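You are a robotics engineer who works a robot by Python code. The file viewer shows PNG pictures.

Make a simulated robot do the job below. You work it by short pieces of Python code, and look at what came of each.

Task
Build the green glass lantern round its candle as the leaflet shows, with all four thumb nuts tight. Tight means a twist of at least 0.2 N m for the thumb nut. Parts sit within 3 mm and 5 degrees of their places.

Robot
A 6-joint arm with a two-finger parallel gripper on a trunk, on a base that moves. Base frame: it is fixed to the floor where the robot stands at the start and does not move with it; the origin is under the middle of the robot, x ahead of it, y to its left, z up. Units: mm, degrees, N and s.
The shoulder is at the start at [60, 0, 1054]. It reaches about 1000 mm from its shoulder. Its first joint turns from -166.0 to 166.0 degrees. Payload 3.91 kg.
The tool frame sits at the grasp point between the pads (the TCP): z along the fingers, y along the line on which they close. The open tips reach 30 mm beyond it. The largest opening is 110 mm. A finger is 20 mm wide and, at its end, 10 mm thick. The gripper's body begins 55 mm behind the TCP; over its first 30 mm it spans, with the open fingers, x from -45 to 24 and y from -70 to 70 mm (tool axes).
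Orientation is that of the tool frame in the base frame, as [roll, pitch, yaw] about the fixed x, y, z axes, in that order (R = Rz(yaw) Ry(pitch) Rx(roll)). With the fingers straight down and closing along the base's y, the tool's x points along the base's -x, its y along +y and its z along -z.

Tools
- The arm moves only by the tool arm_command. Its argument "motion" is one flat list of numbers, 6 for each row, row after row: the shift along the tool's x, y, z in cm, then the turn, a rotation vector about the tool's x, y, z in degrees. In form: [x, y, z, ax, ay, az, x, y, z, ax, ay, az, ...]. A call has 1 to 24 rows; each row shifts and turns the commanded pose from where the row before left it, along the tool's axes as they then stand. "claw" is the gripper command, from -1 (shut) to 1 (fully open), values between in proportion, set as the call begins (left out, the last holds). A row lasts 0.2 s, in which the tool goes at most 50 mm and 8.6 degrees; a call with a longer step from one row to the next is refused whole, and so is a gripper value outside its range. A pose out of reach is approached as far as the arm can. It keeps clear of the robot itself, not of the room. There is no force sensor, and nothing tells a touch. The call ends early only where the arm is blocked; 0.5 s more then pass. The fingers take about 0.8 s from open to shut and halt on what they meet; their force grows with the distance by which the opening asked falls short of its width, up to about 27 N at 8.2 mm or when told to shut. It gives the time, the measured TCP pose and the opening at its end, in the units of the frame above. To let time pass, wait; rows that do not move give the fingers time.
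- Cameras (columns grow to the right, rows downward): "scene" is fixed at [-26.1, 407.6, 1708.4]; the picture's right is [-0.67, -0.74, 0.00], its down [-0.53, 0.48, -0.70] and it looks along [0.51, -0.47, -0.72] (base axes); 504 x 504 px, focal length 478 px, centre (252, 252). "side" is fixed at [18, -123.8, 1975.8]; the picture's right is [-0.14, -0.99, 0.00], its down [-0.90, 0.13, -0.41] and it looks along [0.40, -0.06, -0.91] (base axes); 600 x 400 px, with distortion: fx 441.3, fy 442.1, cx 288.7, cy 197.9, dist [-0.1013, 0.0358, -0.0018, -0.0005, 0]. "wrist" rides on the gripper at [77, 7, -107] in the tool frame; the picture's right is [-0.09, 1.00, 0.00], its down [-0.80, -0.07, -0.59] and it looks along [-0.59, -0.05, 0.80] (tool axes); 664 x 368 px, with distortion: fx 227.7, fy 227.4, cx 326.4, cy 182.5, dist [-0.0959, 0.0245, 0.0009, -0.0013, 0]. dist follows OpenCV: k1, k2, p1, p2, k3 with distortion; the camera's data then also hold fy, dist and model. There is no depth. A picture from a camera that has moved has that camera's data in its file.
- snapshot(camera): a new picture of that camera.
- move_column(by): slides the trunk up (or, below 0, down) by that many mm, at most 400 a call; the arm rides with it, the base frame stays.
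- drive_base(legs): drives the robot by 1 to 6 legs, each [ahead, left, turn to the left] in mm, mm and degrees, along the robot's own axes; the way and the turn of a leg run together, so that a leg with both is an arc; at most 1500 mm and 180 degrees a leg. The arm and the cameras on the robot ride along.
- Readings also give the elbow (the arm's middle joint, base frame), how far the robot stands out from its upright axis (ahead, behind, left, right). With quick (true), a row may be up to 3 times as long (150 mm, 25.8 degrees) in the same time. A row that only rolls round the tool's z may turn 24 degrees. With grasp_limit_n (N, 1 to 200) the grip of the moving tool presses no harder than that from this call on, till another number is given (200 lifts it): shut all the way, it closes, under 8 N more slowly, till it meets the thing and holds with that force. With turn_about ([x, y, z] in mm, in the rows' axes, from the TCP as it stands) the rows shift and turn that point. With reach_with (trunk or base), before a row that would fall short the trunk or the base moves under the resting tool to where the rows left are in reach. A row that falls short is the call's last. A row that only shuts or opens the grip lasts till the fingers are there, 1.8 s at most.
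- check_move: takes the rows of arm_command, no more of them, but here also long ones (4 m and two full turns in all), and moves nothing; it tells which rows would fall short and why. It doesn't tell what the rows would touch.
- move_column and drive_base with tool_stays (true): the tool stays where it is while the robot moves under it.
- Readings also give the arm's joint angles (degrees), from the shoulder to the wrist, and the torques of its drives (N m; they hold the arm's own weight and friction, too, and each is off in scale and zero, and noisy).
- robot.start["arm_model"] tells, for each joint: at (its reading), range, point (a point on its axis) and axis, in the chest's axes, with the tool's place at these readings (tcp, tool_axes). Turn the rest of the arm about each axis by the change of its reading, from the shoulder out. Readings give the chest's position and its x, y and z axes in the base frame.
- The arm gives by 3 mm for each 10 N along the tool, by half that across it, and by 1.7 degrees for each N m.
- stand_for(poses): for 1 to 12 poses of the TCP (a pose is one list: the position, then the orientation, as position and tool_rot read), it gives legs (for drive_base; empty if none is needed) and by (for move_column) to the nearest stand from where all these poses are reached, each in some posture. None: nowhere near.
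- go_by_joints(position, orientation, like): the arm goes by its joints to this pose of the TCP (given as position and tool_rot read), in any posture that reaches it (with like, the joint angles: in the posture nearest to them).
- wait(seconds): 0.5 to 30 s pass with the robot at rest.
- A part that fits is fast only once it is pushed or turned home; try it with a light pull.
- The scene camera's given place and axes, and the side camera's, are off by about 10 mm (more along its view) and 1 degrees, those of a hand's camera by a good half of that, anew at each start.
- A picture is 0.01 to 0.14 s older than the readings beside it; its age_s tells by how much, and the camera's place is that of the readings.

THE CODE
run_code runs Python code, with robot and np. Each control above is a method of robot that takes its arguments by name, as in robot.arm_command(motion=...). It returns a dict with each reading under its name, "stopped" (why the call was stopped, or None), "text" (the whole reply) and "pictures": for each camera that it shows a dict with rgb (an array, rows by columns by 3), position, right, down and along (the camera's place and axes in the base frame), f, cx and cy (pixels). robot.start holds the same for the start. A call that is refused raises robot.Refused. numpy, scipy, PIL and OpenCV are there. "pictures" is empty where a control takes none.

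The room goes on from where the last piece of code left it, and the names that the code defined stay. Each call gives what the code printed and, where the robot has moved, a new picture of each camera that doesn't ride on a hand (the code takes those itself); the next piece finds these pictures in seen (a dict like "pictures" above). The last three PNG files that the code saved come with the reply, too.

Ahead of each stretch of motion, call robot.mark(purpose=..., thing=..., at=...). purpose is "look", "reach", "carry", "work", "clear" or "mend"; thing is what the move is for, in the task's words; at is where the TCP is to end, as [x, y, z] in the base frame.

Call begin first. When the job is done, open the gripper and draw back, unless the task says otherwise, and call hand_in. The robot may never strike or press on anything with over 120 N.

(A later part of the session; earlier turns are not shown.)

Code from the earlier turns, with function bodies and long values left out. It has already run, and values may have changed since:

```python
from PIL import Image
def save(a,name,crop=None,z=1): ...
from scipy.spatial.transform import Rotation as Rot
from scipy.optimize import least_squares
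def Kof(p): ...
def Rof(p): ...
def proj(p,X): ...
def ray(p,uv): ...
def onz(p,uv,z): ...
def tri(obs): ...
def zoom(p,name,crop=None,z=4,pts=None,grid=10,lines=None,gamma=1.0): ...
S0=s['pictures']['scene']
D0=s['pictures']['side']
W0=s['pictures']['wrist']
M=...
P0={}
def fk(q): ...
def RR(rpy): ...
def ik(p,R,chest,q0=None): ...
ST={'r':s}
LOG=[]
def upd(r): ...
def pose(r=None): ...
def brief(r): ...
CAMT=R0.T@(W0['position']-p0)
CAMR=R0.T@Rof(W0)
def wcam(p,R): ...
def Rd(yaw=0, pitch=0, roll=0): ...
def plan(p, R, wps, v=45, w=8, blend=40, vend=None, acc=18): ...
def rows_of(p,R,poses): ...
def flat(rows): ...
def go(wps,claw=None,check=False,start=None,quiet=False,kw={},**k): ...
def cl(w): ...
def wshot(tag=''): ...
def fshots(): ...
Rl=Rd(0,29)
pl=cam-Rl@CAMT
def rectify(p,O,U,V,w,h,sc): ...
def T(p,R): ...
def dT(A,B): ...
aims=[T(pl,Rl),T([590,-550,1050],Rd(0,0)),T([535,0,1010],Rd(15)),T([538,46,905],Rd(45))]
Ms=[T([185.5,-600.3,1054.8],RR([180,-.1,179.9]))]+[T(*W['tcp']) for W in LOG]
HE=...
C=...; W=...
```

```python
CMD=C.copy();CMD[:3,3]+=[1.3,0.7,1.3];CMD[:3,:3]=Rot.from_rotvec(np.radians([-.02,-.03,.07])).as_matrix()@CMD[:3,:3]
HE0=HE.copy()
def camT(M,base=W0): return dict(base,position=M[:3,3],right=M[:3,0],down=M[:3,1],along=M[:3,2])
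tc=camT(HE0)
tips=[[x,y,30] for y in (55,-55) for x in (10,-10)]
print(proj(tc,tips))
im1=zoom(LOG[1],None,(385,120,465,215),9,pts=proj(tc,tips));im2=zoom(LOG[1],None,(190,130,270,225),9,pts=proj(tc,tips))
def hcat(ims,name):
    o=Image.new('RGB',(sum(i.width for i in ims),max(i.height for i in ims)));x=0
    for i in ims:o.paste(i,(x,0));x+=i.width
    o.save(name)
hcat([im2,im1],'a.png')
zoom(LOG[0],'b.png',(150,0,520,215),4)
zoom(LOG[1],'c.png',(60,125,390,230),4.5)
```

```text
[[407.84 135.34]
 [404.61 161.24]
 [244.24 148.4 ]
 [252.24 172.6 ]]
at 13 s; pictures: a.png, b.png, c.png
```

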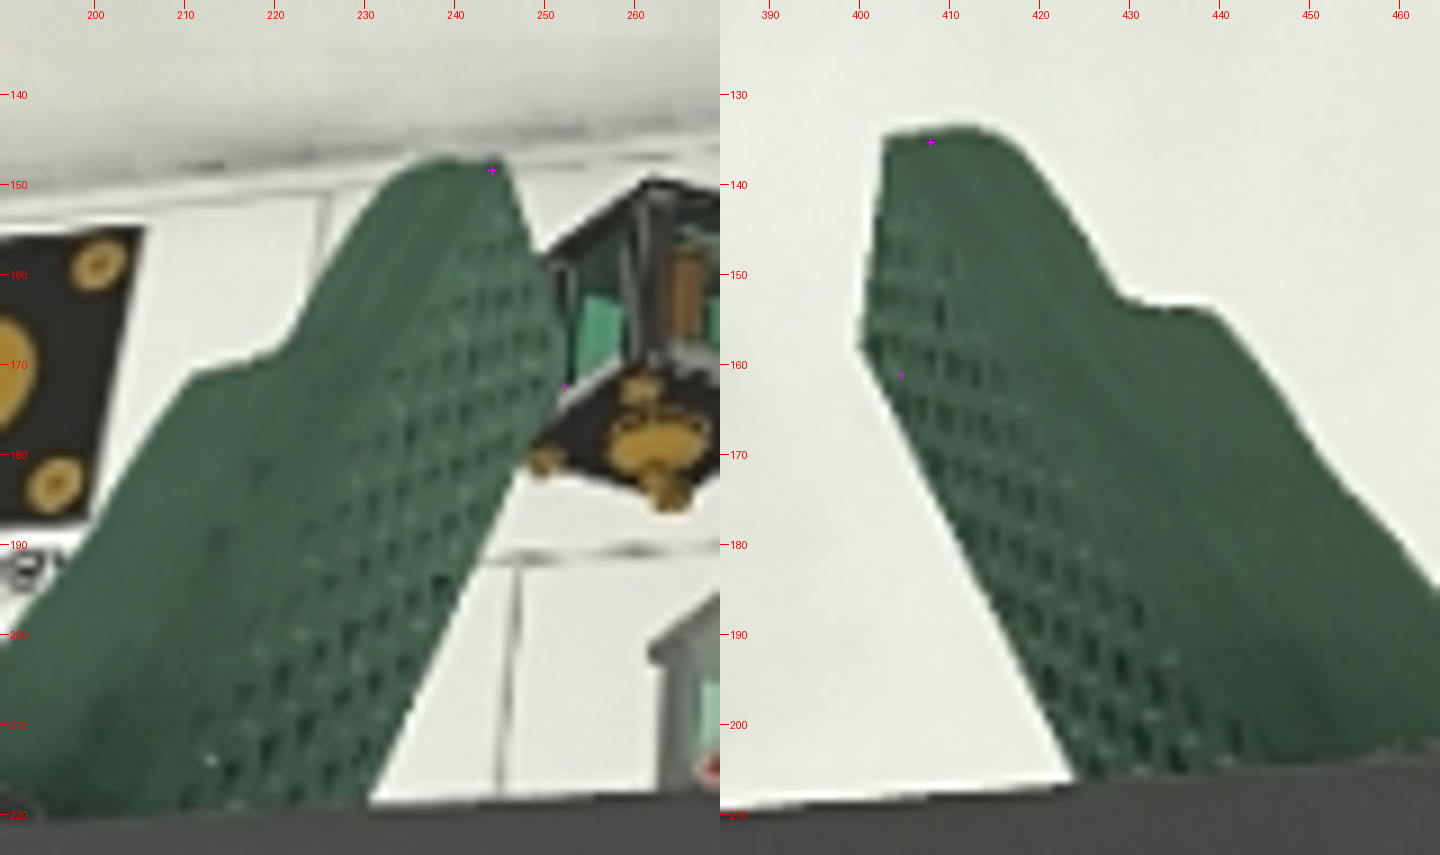

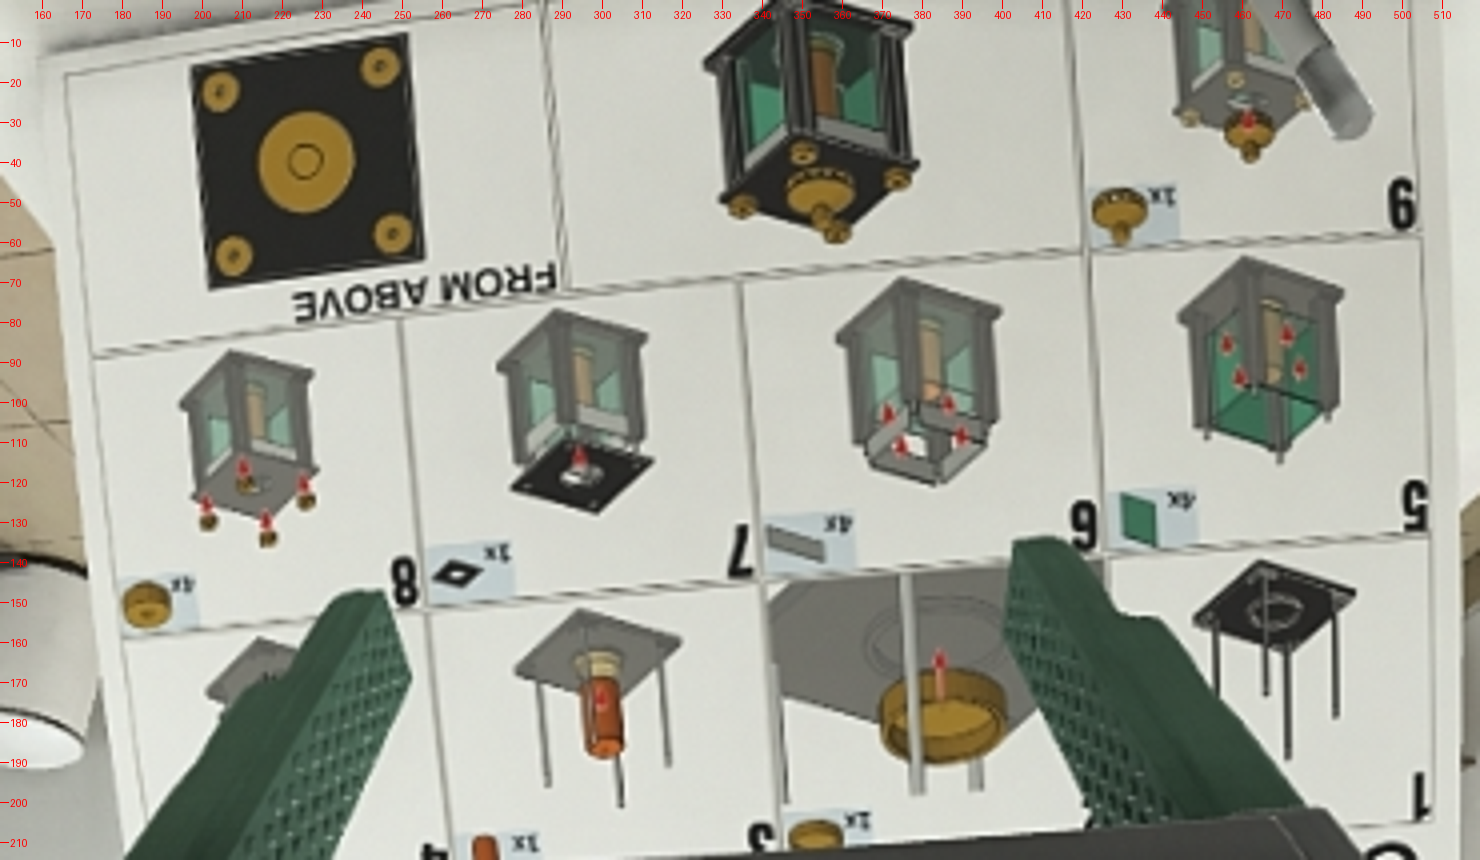

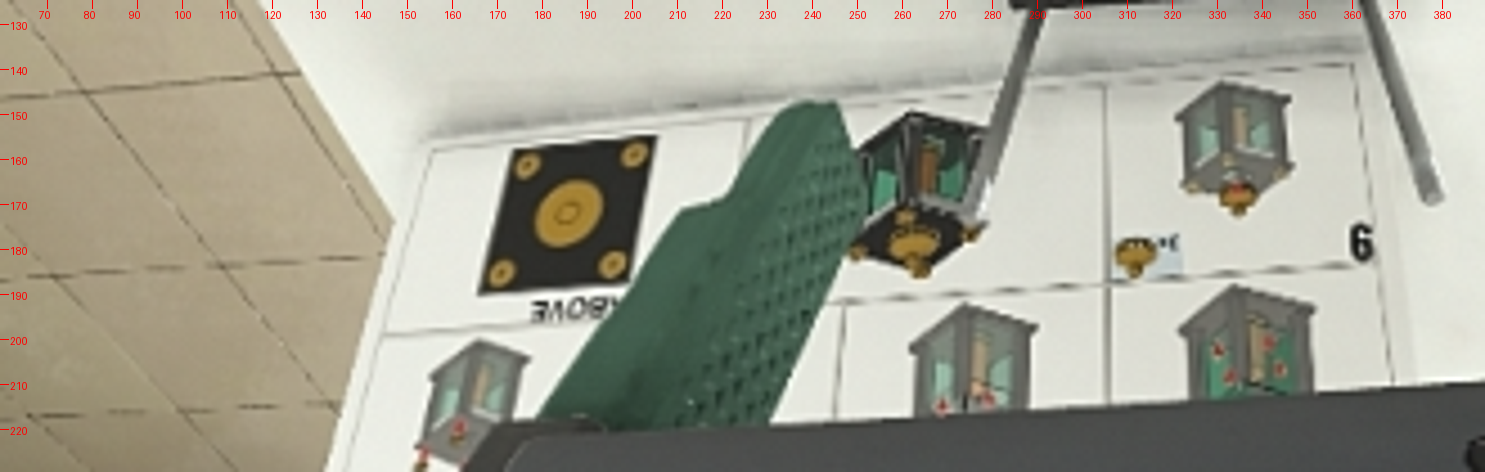

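```python
def vpose(W):
    # best tool pose of a wrist picture: mean of reading and camera data
    A=T(*W['tcp']);B=T(W['position'],Rof(W))@np.linalg.inv(HE0)
    R=Rot.from_matrix([A[:3,:3],B[:3,:3]]).mean().as_matrix()
    p=(A[:3,3]+B[:3,3])/2
    if 'cmd' in W and np.linalg.norm(W['cmd'][:3,3]-p)<2.5: p=(2*p+W['cmd'][:3,3])/3
    return T(p,R)
def D6(d): return T(d[:3],Rot.from_rotvec(np.radians(d[3:6])).as_matrix())
OBS=[]  # (view,name,uv,sigma)
for k,(a,b) in M.items():
    if k.startswith('rod') and k.endswith('b') or k.startswith('base') or k.startswith('tray'): continue
    OBS+= [('S',k,a,.6),('D',k,b,.6)]
def add(v,d,sg=.4):
    for k,uv in d.items(): OBS.append((v,k,uv,sg))
add(2,{'nutA':(242.6,3.1),'roofh2':(248.9,123.8),'roofh3':(321.4,135.5),'roofh1':(249.6,181.2),'roofh4':(310.8,189.9),'nutB':(347.2,153.2),'wick':(305.5,94.1),'cup':(360.1,86.4),'capknob':(365.6,28.4),'roofc3':(334.2,126.9),'roofc2':(237.8,111.1),'nutC':(460.5,125.9),'nutD':(500.9,134.1),'paneD_l':(538.5,190.4),'paneD_r':(480.5,180.9),'paneB_rb':(375.6,124.5),'paneA_rb':(364.9,157.1),'candle':(305.7,92)})
add(3,{'roofh2':(156.3,74.5),'roofh3':(258,143.7),'roofh4':(212.5,202.2),'nutB':(281.7,179.7),'wick':(255.7,80.3),'cup':(337.7,108.7),'roofc3':(280.3,141.3),'roofc2':(143.7,46.2),'paneB_rb':(331.7,162.5),'paneA_rb':(301.5,191.7),'capknob':(389.4,41.2),'candle':(258,78.2)})
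add(1,{'rodNR':(251.7,61.9),'rodNL':(387.1,52.9),'rodFL':(377.7,168.1),'rodFR':(275.7,171.9),'bNR':(268.1,28.9),'bNL':(374.5,21.7),'bFL':(370.3,122.1),'bFR':(283.9,126.3),'ring':(324.5,79.9),
 'lf1':(176.7,161.1),'lf2':(200.5,158.8),'lf3':(170.9,185.2),'lf4':(195.6,183.3),'lf5':(185.7,171.9),'lf6':(305.7,188),'lf7':(155.5,157.8),'lf8':(144.8,198.8),'lf9':(363.5,183)})
add(0,{'rodFR':(486.8,29),'lf1':(204.5,22.3),'lf2':(244.5,16),'lf3':(207.8,63.3),'lf4':(247.5,57.8),'lf5':(225.8,39.6),'lf6':(420.6,62.8),'lf7':(165.5,17.8),'lf8':(172.5,88.6),'lf9':(504.5,58.3)})
add('S',{'rodFL':(328.8,150),'bNL':(350.8,223.8),'bNR':(384.5,202),'bFL':(312.5,199.3),'bFR':(346.8,178.3),'lf5':(372.3,139)},.7)
add('D',{'bFL':(371,146.6),'bFR':(417.5,142.6),'bNR':(428.5,184.8),'bNL':(379.8,189.5),'lf5':(474,115.2),'lf1':(479.3,121.6),'lf2':(465.1,123.2),'lf3':(482.2,107.2),'lf4':(467.5,108.8)},.7)
TIPS=[(110,1,1,(402.6,134.6)),(110,-1,1,(400,157.8)),(110,1,-1,(245.2,147)),(110,-1,-1,(252.2,168.8)),(80,1,-1,(264.5,145.5)),(80,-1,-1,(271.2,167.3))]
TS0=T(S0['position'],Rof(S0));TD0=T(D0['position'],Rof(D0))
PTS=dict(P0);VD={}
CAL={'he':np.zeros(6),'S':np.zeros(6),'D':np.zeros(6),'hw':9.}
def cam_of(v):
    if v=='S':return camT(TS0@D6(CAL['S']),S0)
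    if v=='D':return camT(TD0@D6(CAL['D']),D0)
    return camT(tool_of(v)@HE0@D6(CAL['he']),LOG[v])
def tool_of(v): return vpose(LOG[v])@D6(VD.get(v,np.zeros(6)))
def ba(extra=None,verbose=True):
    from collections import Counter
    cnt=Counter(o[1] for o in OBS);names=[k for k in cnt if cnt[k]>1]
    obs=[o for o in OBS if o[1] in names]
    views=sorted({o[0] for o in obs if not isinstance(o[0],str)})
    for k in names:
        if k not in PTS: PTS[k]=tri([(cam_of(o[0]),o[2]) for o in obs if o[1]==k])[0]
    VP={v:vpose(LOG[v]) for v in views}
    G={}
    for v in views+['S','D']:
        oo=[o for o in obs if o[0]==v];G[v]=(np.array([names.index(o[1]) for o in oo]),np.array([o[2] for o in oo],float),np.array([o[3] for o in oo]),oo)
    x0=np.r_[CAL['he'],CAL['S'],CAL['D'],CAL['hw'],np.ravel([VD.get(v,np.zeros(6)) for v in views]),np.ravel([PTS[k] for k in names])]
    n0=19+6*len(views)
    def f(x):
        X=x[n0:].reshape(-1,3);he=HE0@D6(x[:6]);out=[]
        for v,(ii,uv,sg,oo) in G.items():
            if v=='S':c=camT(TS0@D6(x[6:12]),S0)
            elif v=='D':c=camT(TD0@D6(x[12:18]),D0)
            else:j=19+6*views.index(v);c=camT(VP[v]@D6(x[j:j+6])@he)
            out.append(((proj(c,X[ii])-uv)/sg[:,None]).ravel())
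        out.append(((proj(camT(he),[[sx*x[18],sy*w/2,30] for w,sx,sy,_ in TIPS])-np.array([t[3] for t in TIPS]))/.6).ravel())
        out+= [x[:6]/np.array([5,5,5,.6,.6,.6]),x[6:18]/np.tile([10,10,15,1,1,1],2),[(x[18]-10)/1],x[19:n0]/np.tile([.6,.6,.5,.12,.12,.12],len(views))]
        if extra: out.append(extra({k:X[i] for i,k in enumerate(names)}))
        return np.concatenate(out)
    r=least_squares(f,x0,loss='soft_l1',f_scale=1.5);x=r.x
    CAL.update(he=x[:6],S=x[6:12],D=x[12:18],hw=x[18])
    for i,v in enumerate(views):VD[v]=x[19+6*i:25+6*i]
    for i,k in enumerate(names):PTS[k]=x[n0+3*i:n0+3*i+3]
    sd=np.sqrt(np.diag(np.linalg.inv(r.jac.T@r.jac)))
    if verbose:
        print('cost',r.cost,len(r.fun),CAL,'sd he',sd[:6]);print('HE pos',(HE0@D6(CAL['he']))[:3,3])
        for v in views:print(v,VD[v])
        for o in obs:
            e=proj(cam_of(o[0]),PTS[o[1]])[0]-o[2]
            if np.abs(e).max()>2*o[3]:print('  res',o[0],o[1],e)
        print('tips',(proj(camT(HE0@D6(x[:6])),[[sx*x[18],sy*w/2,30] for w,sx,sy,_ in TIPS])-np.array([t[3] for t in TIPS])).ravel())
    return {k:sd[n0+3*i:n0+3*i+3] for i,k in enumerate(names)}
def extra(P):
    o=[]
    for grp,sg in ((['nutA','nutB','nutC','nutD'],.3),(['roofh1','roofh2','roofh3','roofh4','roofc2','roofc3'],.3),(['rodNL','rodNR','rodFL','rodFR'],.3),(['bNL','bNR','bFL','bFR'],.3),(['post1','post2','post3','post4'],.3),([k for k in P if k.startswith('pane') and not k.endswith('b')],.5)):
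        z=np.array([P[k][2] for k in grp]);o+=list((z-z.mean())/sg)
    return np.array(o)
sd=ba(extra)
for k in sd:print(k,PTS[k],sd[k])
```

```text
cost 23.474535921353134 367 {'he': array([ 1.12,  0.77, -5.72, -0.57,  0.21, -0.03]), 'S': array([ 1.45,  4.26,  7.56, -0.06,  0.04,  0.12]), 'D': array([-6.93,  4.15, -3.02, -0.33,  0.27, -0.11]), 'hw': np.float64(9.286044327687652)} sd he [0.64 0.71 0.61 0.24 0.19 0.12]
HE pos [  79.71    8.33 -111.91]
0 [ 0.71  0.02  0.06 -0.01  0.04 -0.  ]
1 [-0.7   0.02 -0.28  0.02 -0.05  0.  ]
2 [ 0.28  0.18 -0.12 -0.02  0.02  0.02]
3 [-0.03 -0.28  0.13  0.01 -0.03 -0.04]
tips [-0.17  0.06 -0.26  0.09 -0.31  0.09 -0.15  0.05  0.99 -0.27  0.24  0.01]
nutA [ 455.37 -106.99  797.4 ] [0.88 0.94 1.67]
nutB [633.37  57.13 797.41] [1.41 0.95 1.67]
nutC [553.71 221.09 797.42] [1.19 1.53 1.66]
nutD [553.01 296.86 797.41] [1.26 1.9  1.66]
roofh1 [ 715.03 -101.74  802.42] [1.9  1.1  1.79]
roofh2 [605.18 -99.6  802.4 ] [1.21 0.9  1.78]
roofh3 [606.77  10.11 802.41] [1.25 0.78 1.78]
roofh4 [717.13   7.36 802.42] [1.99 1.   1.78]
roofc2 [ 588.28 -115.72  802.41] [1.12 0.97 1.78]
roofc3 [589.42  26.76 802.4 ] [1.17 0.81 1.78]
candle [526.75 -18.73 870.37] [1.24 0.6  3.32]
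cup [526.51  51.17 796.31] [1.03 0.94 2.62]
capknob [457.1   35.16 836.15] [0.71 0.73 2.01]
post1 [707.24 107.81 935.18] [2.45 1.52 2.4 ]
post2 [708.96 168.19 935.18] [2.46 1.59 2.4 ]
post3 [709.41 228.09 935.18] [2.48 1.71 2.4 ]
post4 [710.14 287.8  935.18] [2.49 1.86 2.4 ]
paneA_r [643.55  91.05 900.4 ] [1.81 1.47 1.46]
paneA_l [646.33 186.4  900.41] [1.81 1.61 1.46]
paneB_r [582.2   91.8  900.35] [1.73 1.51 1.46]
paneB_l [583.45 187.95 900.35] [1.76 1.54 1.46]
paneC_r [645.47 210.39 900.36] [1.82 1.64 1.46]
paneC_l [647.34 307.08 900.4 ] [1.85 1.89 1.46]
paneD_r [585.24 212.72 900.55] [1.12 1.44 1.39]
paneD_l [585.75 308.22 900.24] [1.19 1.86 1.36]
paneD_lb [584.47 308.44 785.66] [3.21 2.02 4.94]
paneD_rb [583.22 212.56 785.88] [3.08 1.75 4.76]
rodNL [ 538.34 -492.85  959.83] [0.82 0.77 1.06]
rodNR [ 535.5  -602.33  959.83] [0.84 0.7  1.07]
ring [ 592.52 -549.09  788.49] [1.46 1.07 2.73]
leafTL [ 840.9  -482.89 1044.83] [4.13 3.08 4.05]
leafTR [ 849.   -905.81 1040.8 ] [5.5  6.   5.52]
leafBL [ 699.19 -484.92  776.36] [3.78 3.29 5.33]
leafBR [ 699.91 -909.02  775.14] [4.77 6.19 6.93]
wick [526.86 -18.66 876.18] [2.88 0.81 8.62]
paneB_rb [580.62  91.1  788.12] [2.83 2.59 6.55]
paneA_rb [643.05  92.19 783.34] [4.03 2.52 6.21]
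rodFL [ 649.07 -496.15  959.8 ] [1.09 0.82 1.06]
rodFR [ 644.72 -605.65  959.8 ] [0.94 0.64 1.01]
bNR [ 515.7  -621.76  786.9 ] [1.28 1.14 1.86]
bNL [ 519.87 -472.35  786.92] [1.26 1.05 1.85]
bFL [ 669.31 -476.13  786.88] [1.62 1.16 1.86]
bFR [ 664.22 -627.02  786.91] [1.67 1.3  1.87]
lf1 [ 708.84 -847.39  797.42] [3.11 3.08 5.21]
lf2 [ 707.78 -796.12  798.6 ] [2.61 1.96 4.24]
lf3 [ 733.98 -847.26  841.4 ] [3.46 3.07 4.55]
lf4 [ 733.39 -796.52  841.95] [2.86 1.93 3.71]
lf5 [ 720.69 -821.67  820.14] [2.77 2.27 3.95]
lf6 [ 743.91 -593.88  864.11] [1.82 0.96 1.97]
lf7 [ 702.15 -897.29  787.  ] [3.58 4.72 6.57]
lf8 [ 749.65 -900.58  858.44] [4.67 5.   5.4 ]
lf9 [ 737.77 -498.54  870.14] [1.73 1.22 1.89]
at 13 s; pictures: none, as the robot has not moved
```

```python
ST['cmd']=CMD
def cmd(): return ST['cmd'][:3,3].copy(),ST['cmd'][:3,:3].copy()
def run(ps,claw=None,kw={},quiet=False):
    p,R=cmd();rows=rows_of(p,R,ps);i=0
    while i<len(rows):
        a=dict(kw) if i==0 else {}
        if claw is not None and i==0:a['claw']=float(claw)
        r=upd(robot.arm_command(motion=flat(rows[i:i+24]),**a));i+=24
        if r['stopped']:
            print('STOPPED',r['text']);ST['cmd']=T(*pose());return r
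    ST['cmd']=T(*ps[-1])
    if not quiet: print('t',r['clock'],'pos',r['position'],'open',r['opening'],'rows',len(rows),'err',dT(T(*pose()),ST['cmd']),'q',r['joint angles'],'tau',r['joint torques'])
    return r
def go(wps,claw=None,check=False,quiet=False,kw={},**k):
    p,R=cmd();ps=plan(p,R,wps,**k)
    if check:
        idx=np.unique(np.linspace(0,len(ps)-1,min(24,len(ps))).round().astype(int))
        print(len(ps),'rows:',robot.check_move(motion=flat(rows_of(p,R,[ps[i] for i in idx])))['text']);return ps
    return run(ps,claw,kw,quiet)
def grip(claw,limit=None):
    return run([cmd()],claw,{} if limit is None else {'grasp_limit_n':limit})
def wshot(tag=''):
    p=dict(robot.snapshot(camera='wrist')['pictures']['wrist']);p.update(tcp=pose(),tag=tag,open=ST['r']['opening'],q=ST['r']['joint angles'],cmd=ST['cmd'].copy())
    LOG.append(p);return len(LOG)-1
def circ(c,r,n=72,R=np.eye(3)):
    a=np.linspace(0,2*np.pi,n);return np.array(c,float)+(np.c_[np.cos(a),np.sin(a),0*a]*r)@R.T
def mark(pu,th,at): robot.mark(purpose=pu,thing=th,at=[float(round(a,1)) for a in at])
mark('reach','candle cup',[526.5,51.2,820])
go([([526.5,51.2,848],Rd(52))],claw=cl(76),v=25)
v=wshot('cup3');c=cam_of(v)
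zoom(c,'a.png',(140,0,460,215),4.5,pts=proj(c,[PTS[k] for k in ['wick','cup','capknob','roofh2','roofh3','roofc3','nutB']]),lines=[proj(c,circ(PTS['cup'],27.5))])
```

```text
t 14.6 pos [526.2, 53.7, 848.1] open 75.8 rows 4 err [-0.3   2.5   0.1   0.08 -0.06 -0.3 ] q [-36.7, 46.8, 0.0, 100.7, 0.0, 32.3, -15.1] tau [-0.62, -19.53, 0.66, -3.34, -0.58, -0.01, -0.07]
at 15 s; pictures: scene, side, a.png
```

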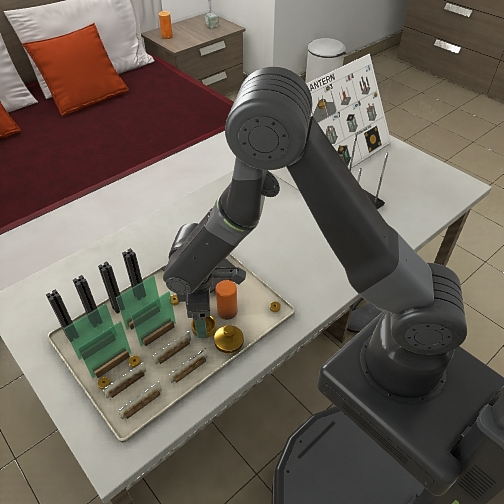

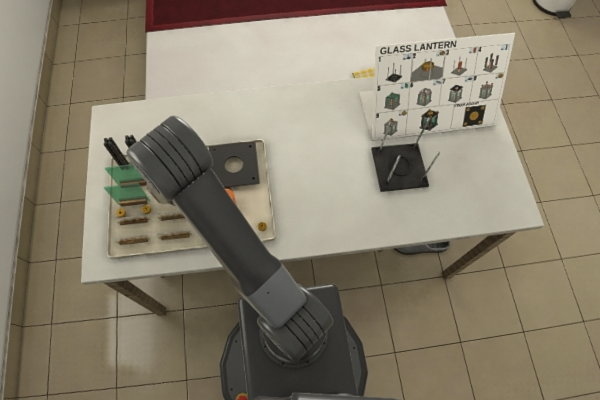

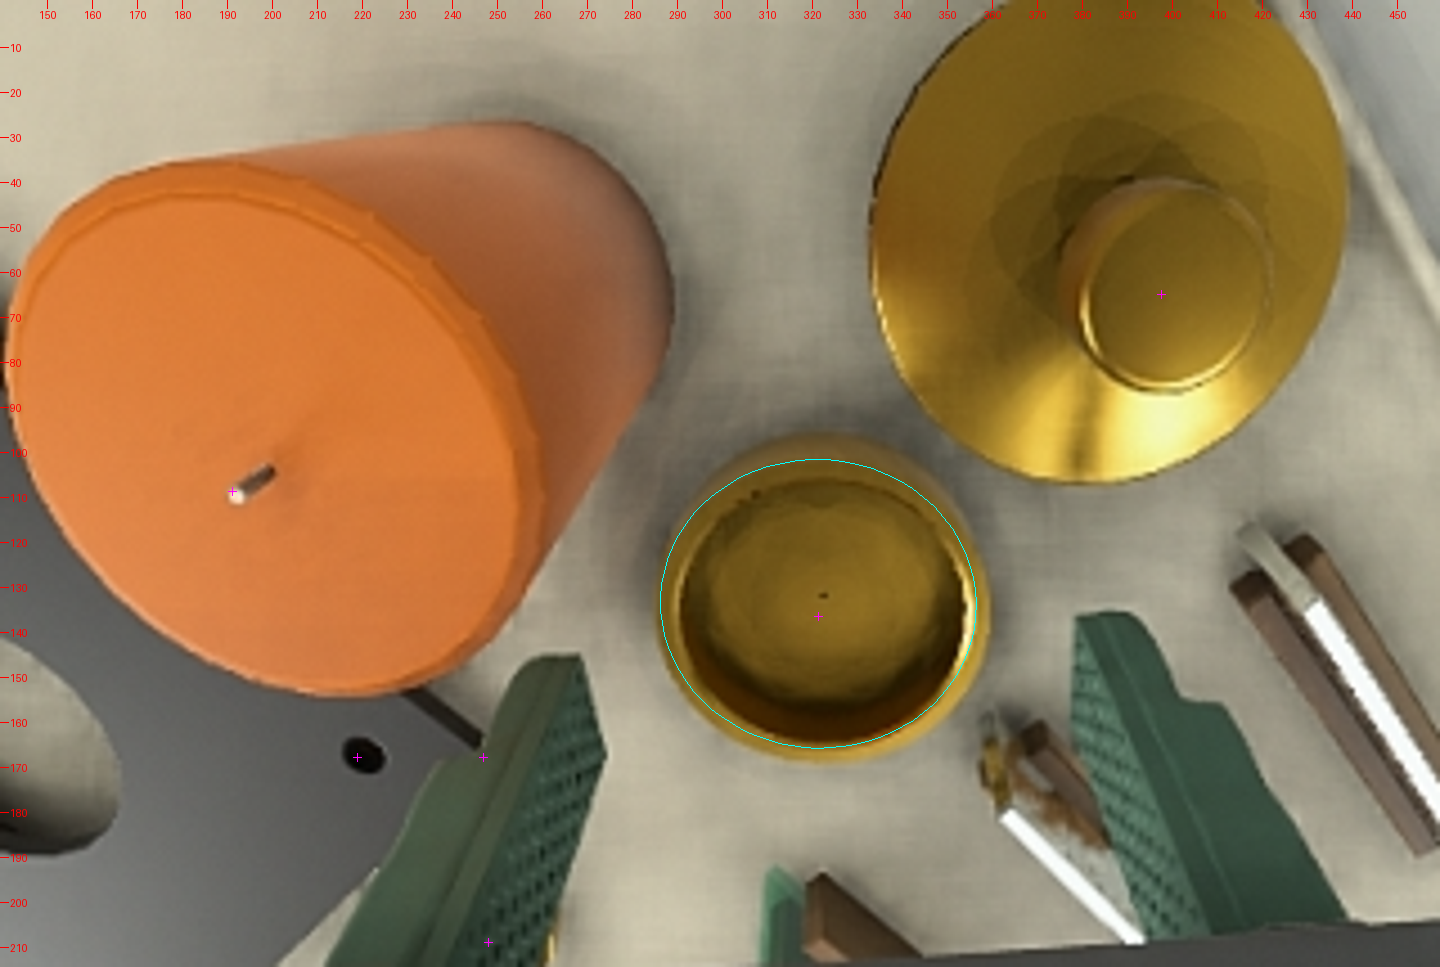

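```python
from scipy.ndimage import map_coordinates,gaussian_filter
def sample(img,uv):
    return np.stack([map_coordinates(img[...,k],[uv[...,1],uv[...,0]],order=3,mode='nearest') for k in range(img.shape[2])],-1)
def edges(c,uv,nrm,rng=2.5,sign=0,chan=None,minv=4):
    img=c['rgb'].astype(float)
    if chan is not None: img=(img@np.array(chan,float))[...,None]
    t=np.arange(-rng-.5,rng+.51,.1);pr=sample(img,uv[:,None]+nrm[:,None]*t[None,:,None])
    g=(pr[:,10:]-pr[:,:-10]);tt=t[5:-5]
    g=np.linalg.norm(g,axis=2) if sign==0 else sign*g.mean(2)
    j=g.argmax(1);val=g.max(1);ok=(j>0)&(j<g.shape[1]-1)&(val>minv)&(uv[:,0]>2)&(uv[:,1]>2)&(uv[:,0]<img.shape[1]-3)
    return uv+nrm*tt[j][:,None],ok
def circ_edges(c,cen,r,arc=(0,360),R=np.eye(3),n=48,**k):
    a=np.radians(np.linspace(*arc,n));d=np.c_[np.cos(a),np.sin(a),0*a]@R.T
    uv=proj(c,cen+d*r);tg=proj(c,cen+np.c_[np.cos(a+.01),np.sin(a+.01),0*a]@R.T*r)-uv
    nr=np.c_[tg[:,1],-tg[:,0]];nr/=np.linalg.norm(nr,axis=1,keepdims=True)
    nr*=np.sign(((proj(c,cen+d*(r+1))-uv)*nr).sum(1))[:,None]
    e,ok=edges(c,uv,nr,**k);return e[ok]
def fit_circle(cams,cen,r,fixz=False,fixr=False,arcs=None,it=3,**k):
    x=np.r_[cen,r].astype(float)
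    for _ in range(it):
        E=[circ_edges(c,x[:3],x[3],arc=(arcs[i] if arcs else (0,360)),**k) for i,c in enumerate(cams)]
        def f(y):
            o=[(np.linalg.norm(onz(c,e,y[2])[:,:2]-y[:2],axis=1)-y[3])*c['f']/np.linalg.norm(y[:3]-c['position']) for c,e in zip(cams,E)]
            return np.concatenate(o+[[(y[2]-cen[2])*(100 if fixz else .01),(y[3]-r)*(100 if fixr else .01)]])
        rr=least_squares(f,x,loss='cauchy',f_scale=.4);x=rr.x
    return x,np.median(np.abs(rr.fun)),E
add(4,{'wick':(192.1,109.6),'roofh3':(220.3,167.3),'cupdot':(322.5,131.7),'paneB_rb':(311,192.5),'capknob':(399.8,64.5)})
add(3,{'cupdot':(337,106.8)})
TIPS+=[(76,1,-1,(268.2,144.8)),(76,-1,-1,(274.5,167.3)),(76,1,1,(378.6,136.6)),(76,-1,1,(377.6,159.5))]
sd=ba(extra)
for k in ['cup','cupdot','wick','candle','roofh3','nutB','ring','bNL','rodNL','capknob']:print(k,PTS[k],sd[k])
cs=[cam_of(v) for v in (2,3,4)]
x,res,E=fit_circle(cs,PTS['cup'],28.5,chan=(1,0,-1),sign=-1,arcs=[(-60,120)]*3);print('outer',x,res)
x2,res,E2=fit_circle(cs,PTS['cup'],24.8,rng=2);print('inner',x2,res)
zoom(cs[2],'a.png',(275,85,375,180),10,pts=np.r_[E[2],E2[2]],lines=[proj(cs[2],circ([x[0],x[1],783],x[3]))])
```

```text
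cost 26.78732536477522 393 {'he': array([ 0.66,  0.77, -5.44, -0.54,  0.3 , -0.03]), 'S': array([ 1.92,  3.52,  6.53, -0.11,  0.01,  0.08]), 'D': array([-5.84,  3.7 , -3.65, -0.36,  0.22, -0.13]), 'hw': np.float64(9.287462430300756)} sd he [0.59 0.62 0.52 0.21 0.18 0.11]
HE pos [  79.58    7.86 -111.68]
0 [ 0.75  0.02  0.07 -0.01  0.05  0.01]
1 [-0.73  0.01 -0.29  0.04 -0.05  0.  ]
2 [ 0.38  0.39 -0.12 -0.03  0.04  0.03]
3 [ 0.01  0.04  0.21  0.   -0.   -0.03]
4 [ 0.03 -0.59 -0.08  0.   -0.04 -0.02]
tips [ 0.22  0.1   0.08  0.16 -0.21  0.08 -0.07  0.1   1.14 -0.27  0.37  0.07  0.23  0.19 -0.3  -0.14 -0.48 -0.23 -0.65  0.06]
cup [526.4   51.42 795.67] [0.89 0.84 2.54]
cupdot [527.4   52.13 784.86] [1.48 1.57 4.95]
wick [525.98 -18.31 878.49] [0.81 0.47 1.59]
candle [526.78 -18.62 869.86] [1.2  0.52 3.28]
roofh3 [606.8   10.43 801.57] [1.1  0.62 1.49]
nutB [633.22  57.43 796.92] [1.24 0.83 1.55]
ring [ 592.64 -549.08  788.  ] [1.38 1.05 2.71]
bNL [ 519.87 -472.36  786.46] [1.16 1.02 1.82]
rodNL [ 538.41 -493.03  959.51] [0.79 0.75 1.03]
capknob [456.9   35.27 835.89] [0.54 0.64 1.74]
outer [527.07  51.83 798.32  28.82] 0.10469175026926003
inner [527.31  52.05 796.45  25.06] 0.19393321125298008
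at 15 s; pictures: a.png
```

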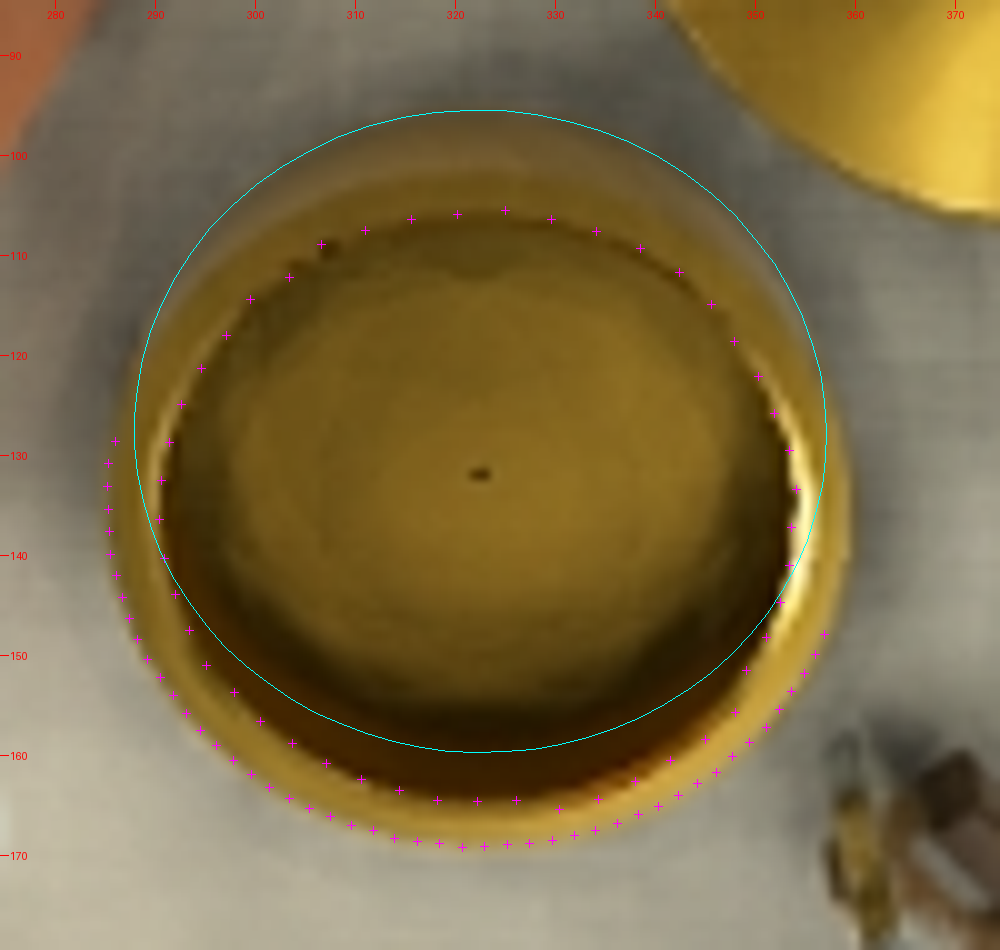

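```python
go([([527.2,50.6,818.5],None)],v=15)
grip(-1,20)
v=wshot('cupgrip');c=cam_of(v)
zoom(c,'a.png',(230,90,420,215),7)
x,res,E=fit_circle([c],np.array([527.2,52,797.5]),25,fixz=True,rng=3);print(x,res,tool_of(v)[:3,3])
```

```text
t 15.6 pos [526.9, 51.6, 818.4] open 75.8 rows 3 err [-0.3  1.  -0.1 -0.  -0.  -0.2] q [-36.6, 50.9, 0.0, 100.5, 0.0, 28.5, -15.3] tau [-1.19, -20.46, 0.4, -2.13, -0.47, -0.16, -0.05]
t 17.2 pos [527.1, 51.8, 818.1] open 57.2 rows 1 err [-0.1   1.2  -0.4   0.08 -0.06 -0.2 ] q [-36.5, 50.9, 0.0, 100.5, 0.1, 28.4, -15.4] tau [-0.63, -20.26, 0.41, -2.53, -0.47, -0.08, -0.06]
[526.82  51.07 797.5   25.14] 0.5183177256138278 [527.24  51.76 818.48]
at 17 s; pictures: scene, side, a.png
```

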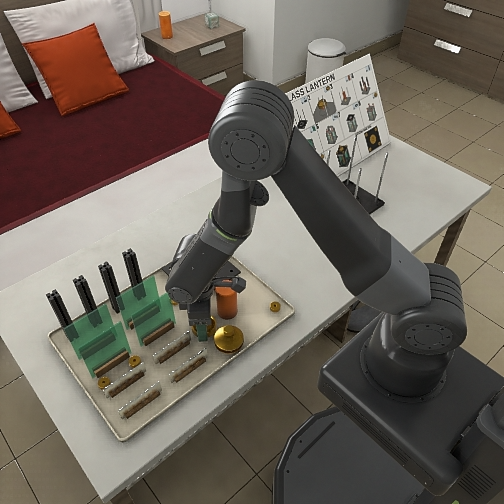

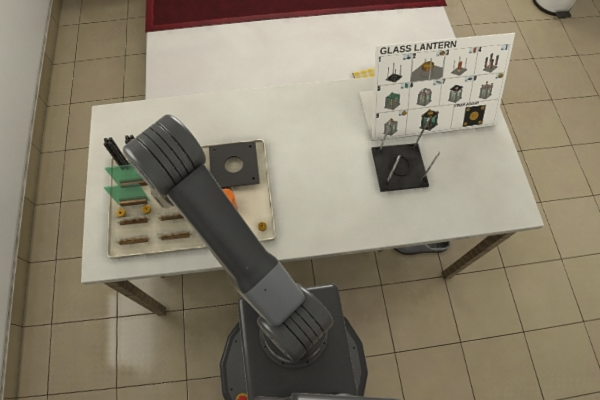

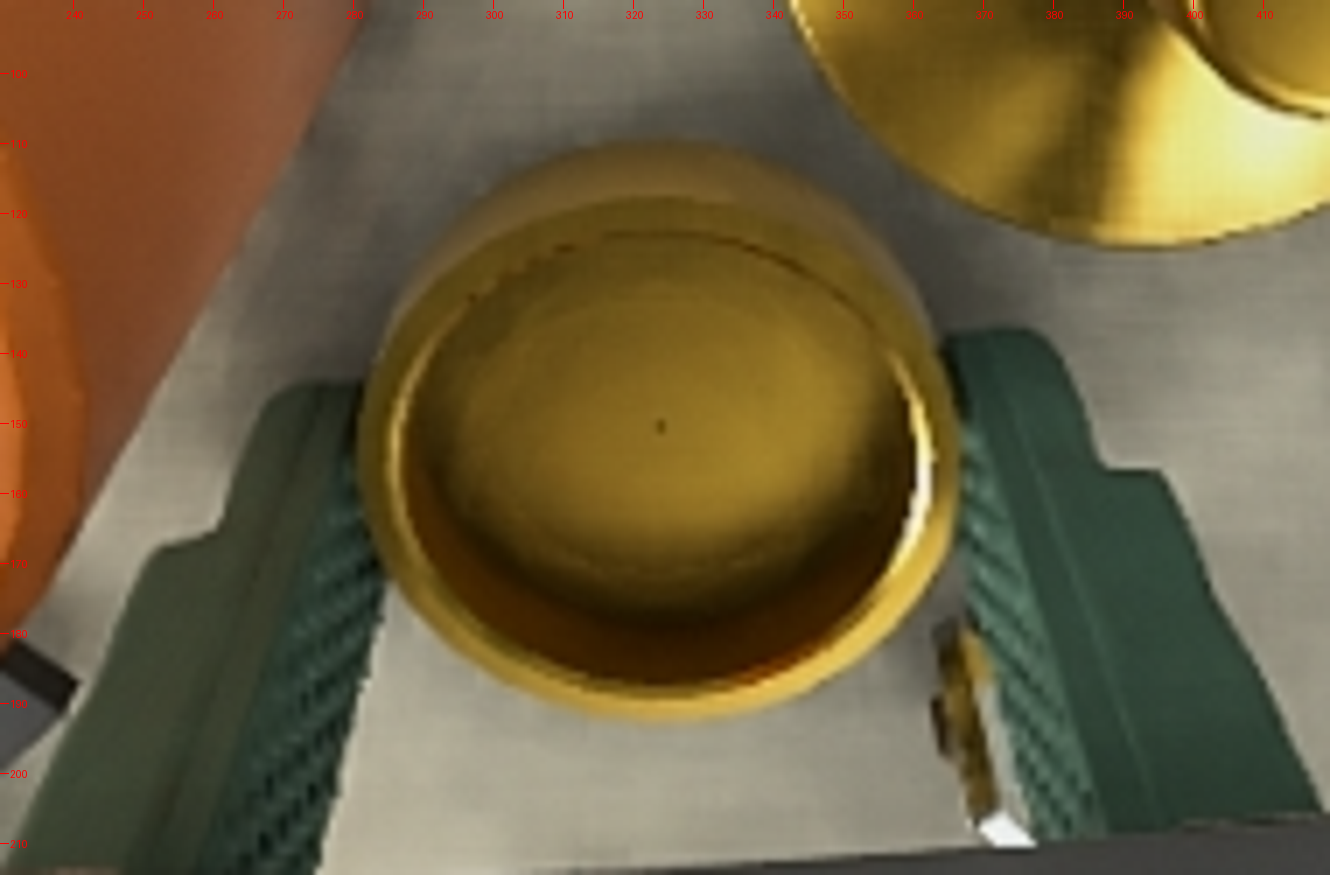

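```python
BY=-1.75
mark('carry','candle cup',[592,-549.2,824])
go([([527.2,50.6,950],None,60),([575,-380,1035],Rd(10),120),([592,-549.2,1035],Rd(BY),45),([592,-549.2,950],None)])
v=wshot('base2');c=cam_of(v)
zoom(c,'a.png',(170,0,490,215),4.6,pts=proj(c,[PTS[k] for k in ['rodNL','rodNR','rodFL','rodFR','bNL','bNR','bFL','bFR','ring']]),gamma=.7)
```

```text
t 22.5 pos [590.2, -546.5, 951.4] open 57.2 rows 21 err [-1.8   2.7   1.4  -0.1   0.1   0.15] q [34.8, 49.9, 0.0, 67.8, -0.1, 62.1, -33.3] tau [-0.65, -24.88, 0.37, -6.88, -0.87, -0.09, -0.11]
at 23 s; pictures: scene, side, a.png
```

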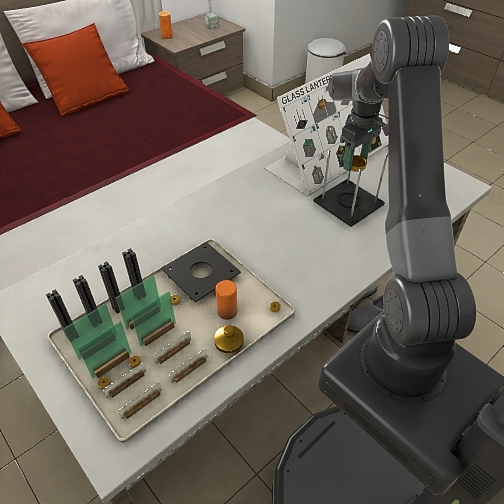

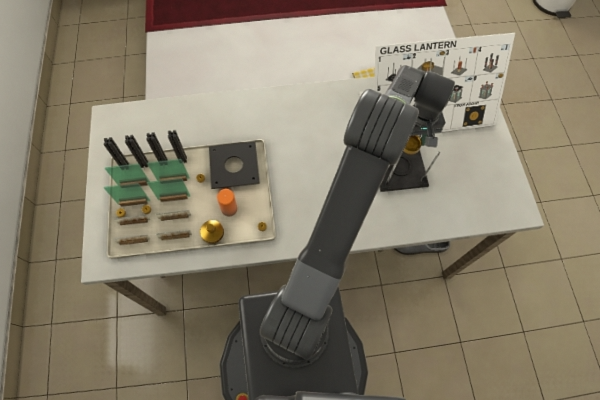

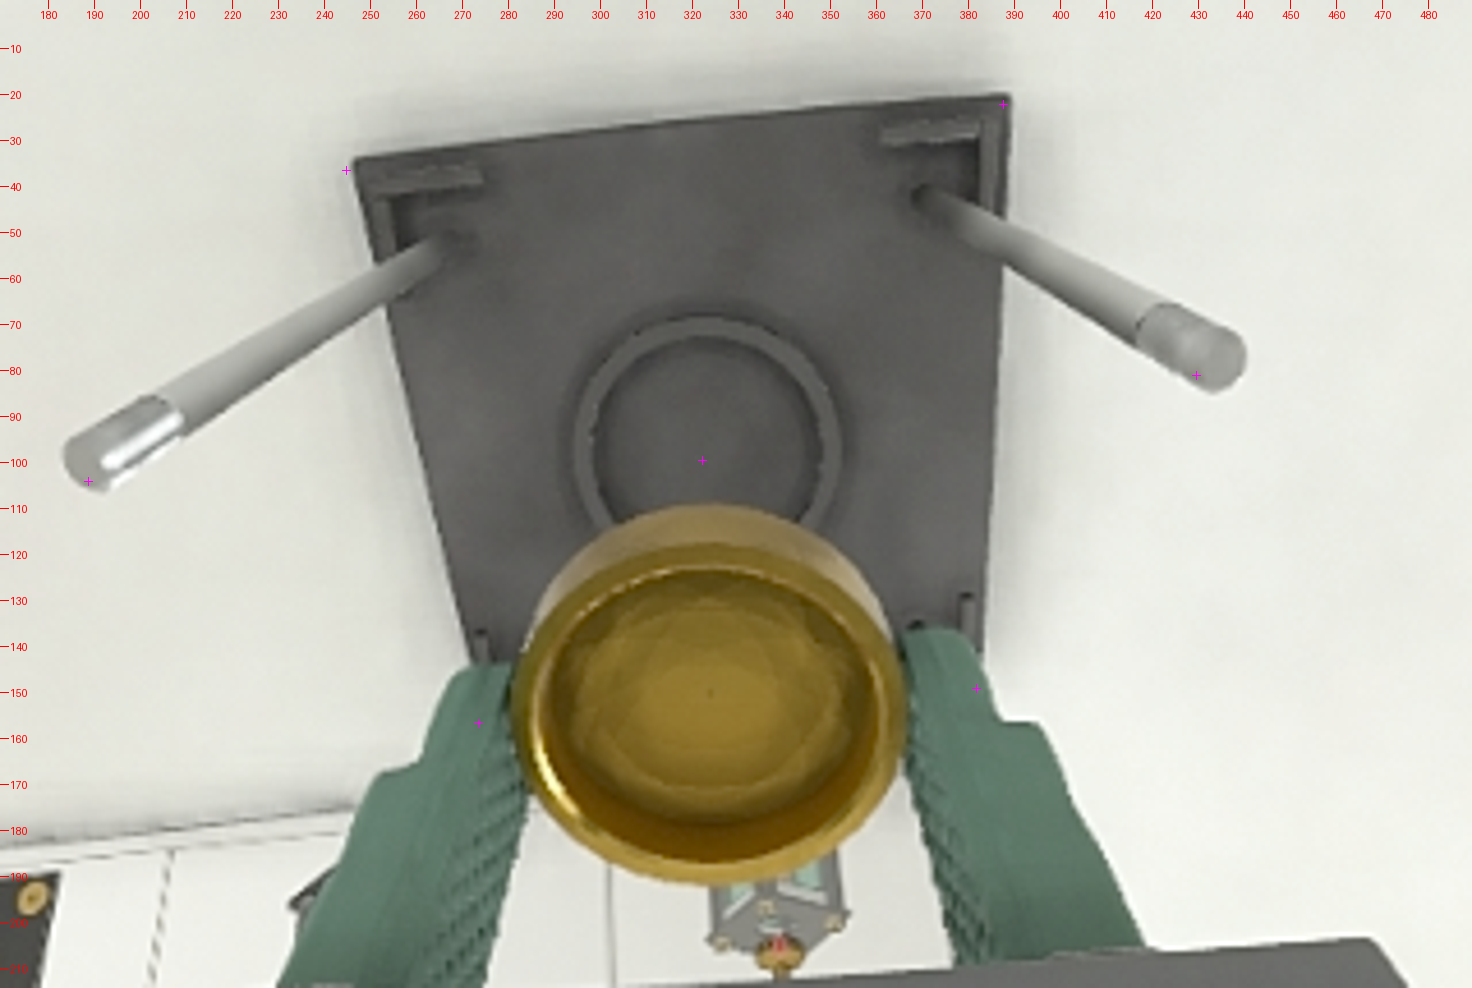

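```python
def cmp(v):
    W=LOG[v];A=T(*W['tcp']);B=T(W['position'],Rof(W))@np.linalg.inv(HE0);a,b=fk(W['q']);F=T(a+np.array([80.7,-153.2,1054.2]),b)
    print(v,W['tag'],'read',dT(A,W['cmd']),'cam',dT(B,W['cmd']),'fk',dT(F,W['cmd']),'ba',dT(tool_of(v),W['cmd'])[:3])
C=Ms[0];off=CMD.copy()
Cs=[]
for i in range(4):
    C=C@np.linalg.inv(Ms[i])@aims[i];Cs.append(C)
for i in range(4):
    C=Cs[i].copy();C[:3,3]+=[1.3,.7,1.3];C[:3,:3]=Rot.from_rotvec(np.radians([-.02,-.03,.07])).as_matrix()@C[:3,:3];LOG[i]['cmd']=C
for i in range(len(LOG)):cmp(i)
print(ST['r']['text'])
c=cam_of(6)
hcat([zoom(c,None,(175,75,225,115),14,gamma=.8,grid=5),zoom(c,None,(405,55,455,95),14,gamma=.8,grid=5)],'a.png')
hcat([zoom(c,None,(240,25,290,70),14,gamma=.5,grid=5),zoom(c,None,(350,12,400,57),14,gamma=.5,grid=5)],'b.png')
c=cam_of(1)
hcat([zoom(c,None,(240,45,275,75),11,gamma=.8,grid=5),zoom(c,None,(365,35,400,65),11,gamma=.8,grid=5),zoom(c,None,(260,150,290,180),11,gamma=.8,grid=5),zoom(c,None,(360,148,390,178),11,gamma=.8,grid=5)],'c.png')
```

```text
0 leaf read [-0.33 -2.   -0.04  0.11  0.03  0.08] cam [ 0.95 -2.13  0.09  0.09  0.06  0.06] fk [-0.13  2.44  3.03 -0.07 -0.01  0.15] ba [-0.41 -1.36 -0.41]
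1 base1 read [ 0.46 -0.68 -0.29  0.01  0.03  0.08] cam [-0.88 -0.13 -0.09 -0.04  0.08  0.07] fk [-1.06  3.13  1.86 -0.11  0.01  0.2 ] ba [ 0.59 -0.26  0.17]
2 tray1 read [-0.66  2.47 -0.01 -0.01 -0.29 -0.22] cam [-1.11  1.77 -0.57 -0.04 -0.27 -0.23] fk [-1.96  2.19  0.43  0.01 -0.26 -0.07] ba [-1.06  1.69 -0.08]
3 tray2 read [ 0.13  0.1   0.17 -0.08  0.07 -0.02] cam [1.36 0.56 0.67 0.01 0.08 0.13] fk [-0.37  1.11  1.27  0.07 -0.05  0.17] ba [0.46 0.25 0.07]
4 cup3 read [-0.3   2.5   0.1   0.08 -0.06 -0.3 ] cam [-0.12  2.51  0.52  0.06 -0.12 -0.23] fk [-0.95  2.28  1.23  0.04 -0.15 -0.21] ba [0.24 2.11 0.39]
5 cupgrip read [-0.1   1.2  -0.4   0.08 -0.06 -0.2 ] cam [ 0.23  2.29  0.33  0.05 -0.14 -0.24] fk [-1.04  1.63  0.35  0.07 -0.13 -0.2 ] ba [ 0.04  1.16 -0.02]
6 base2 read [-1.8   2.7   1.4  -0.1   0.1   0.15] cam [-1.12  3.49  0.22  0.04  0.02  0.1 ] fk [-1.49  5.17  3.44 -0.27 -0.1   0.29] ba [-1.46  3.09  0.81]
clock: 22.5
position: [590.2, -546.5, 951.4]
tool_rot: [-179.9, -0.1, 178.4]
opening: 57.2
joint angles: [34.8, 49.9, 0.0, 67.8, -0.1, 62.1, -33.3]
joint torques: [-0.65, -24.88, 0.37, -6.88, -0.87, -0.09, -0.11]
elbow: [386.4, -323.2, 1368.5]
joints allow a turn about the tool's z of: [200.0, -140.0]
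trunk travel left (down, up): [-469.0, 71.0]
robot x, y, heading: [82.3, -153.9, -0.1]
stands out: [604.0, 280.0, 280.0, 450.0]
chest position: [81.9, -154.1, 1052.8]
chest axes: [[1.0, -0.0017, -0.0013], [0.0017, 1.0, 0.0013], [0.0013, -0.0013, 1.0]]
at 23 s; pictures: a.png, b.png, c.png
```

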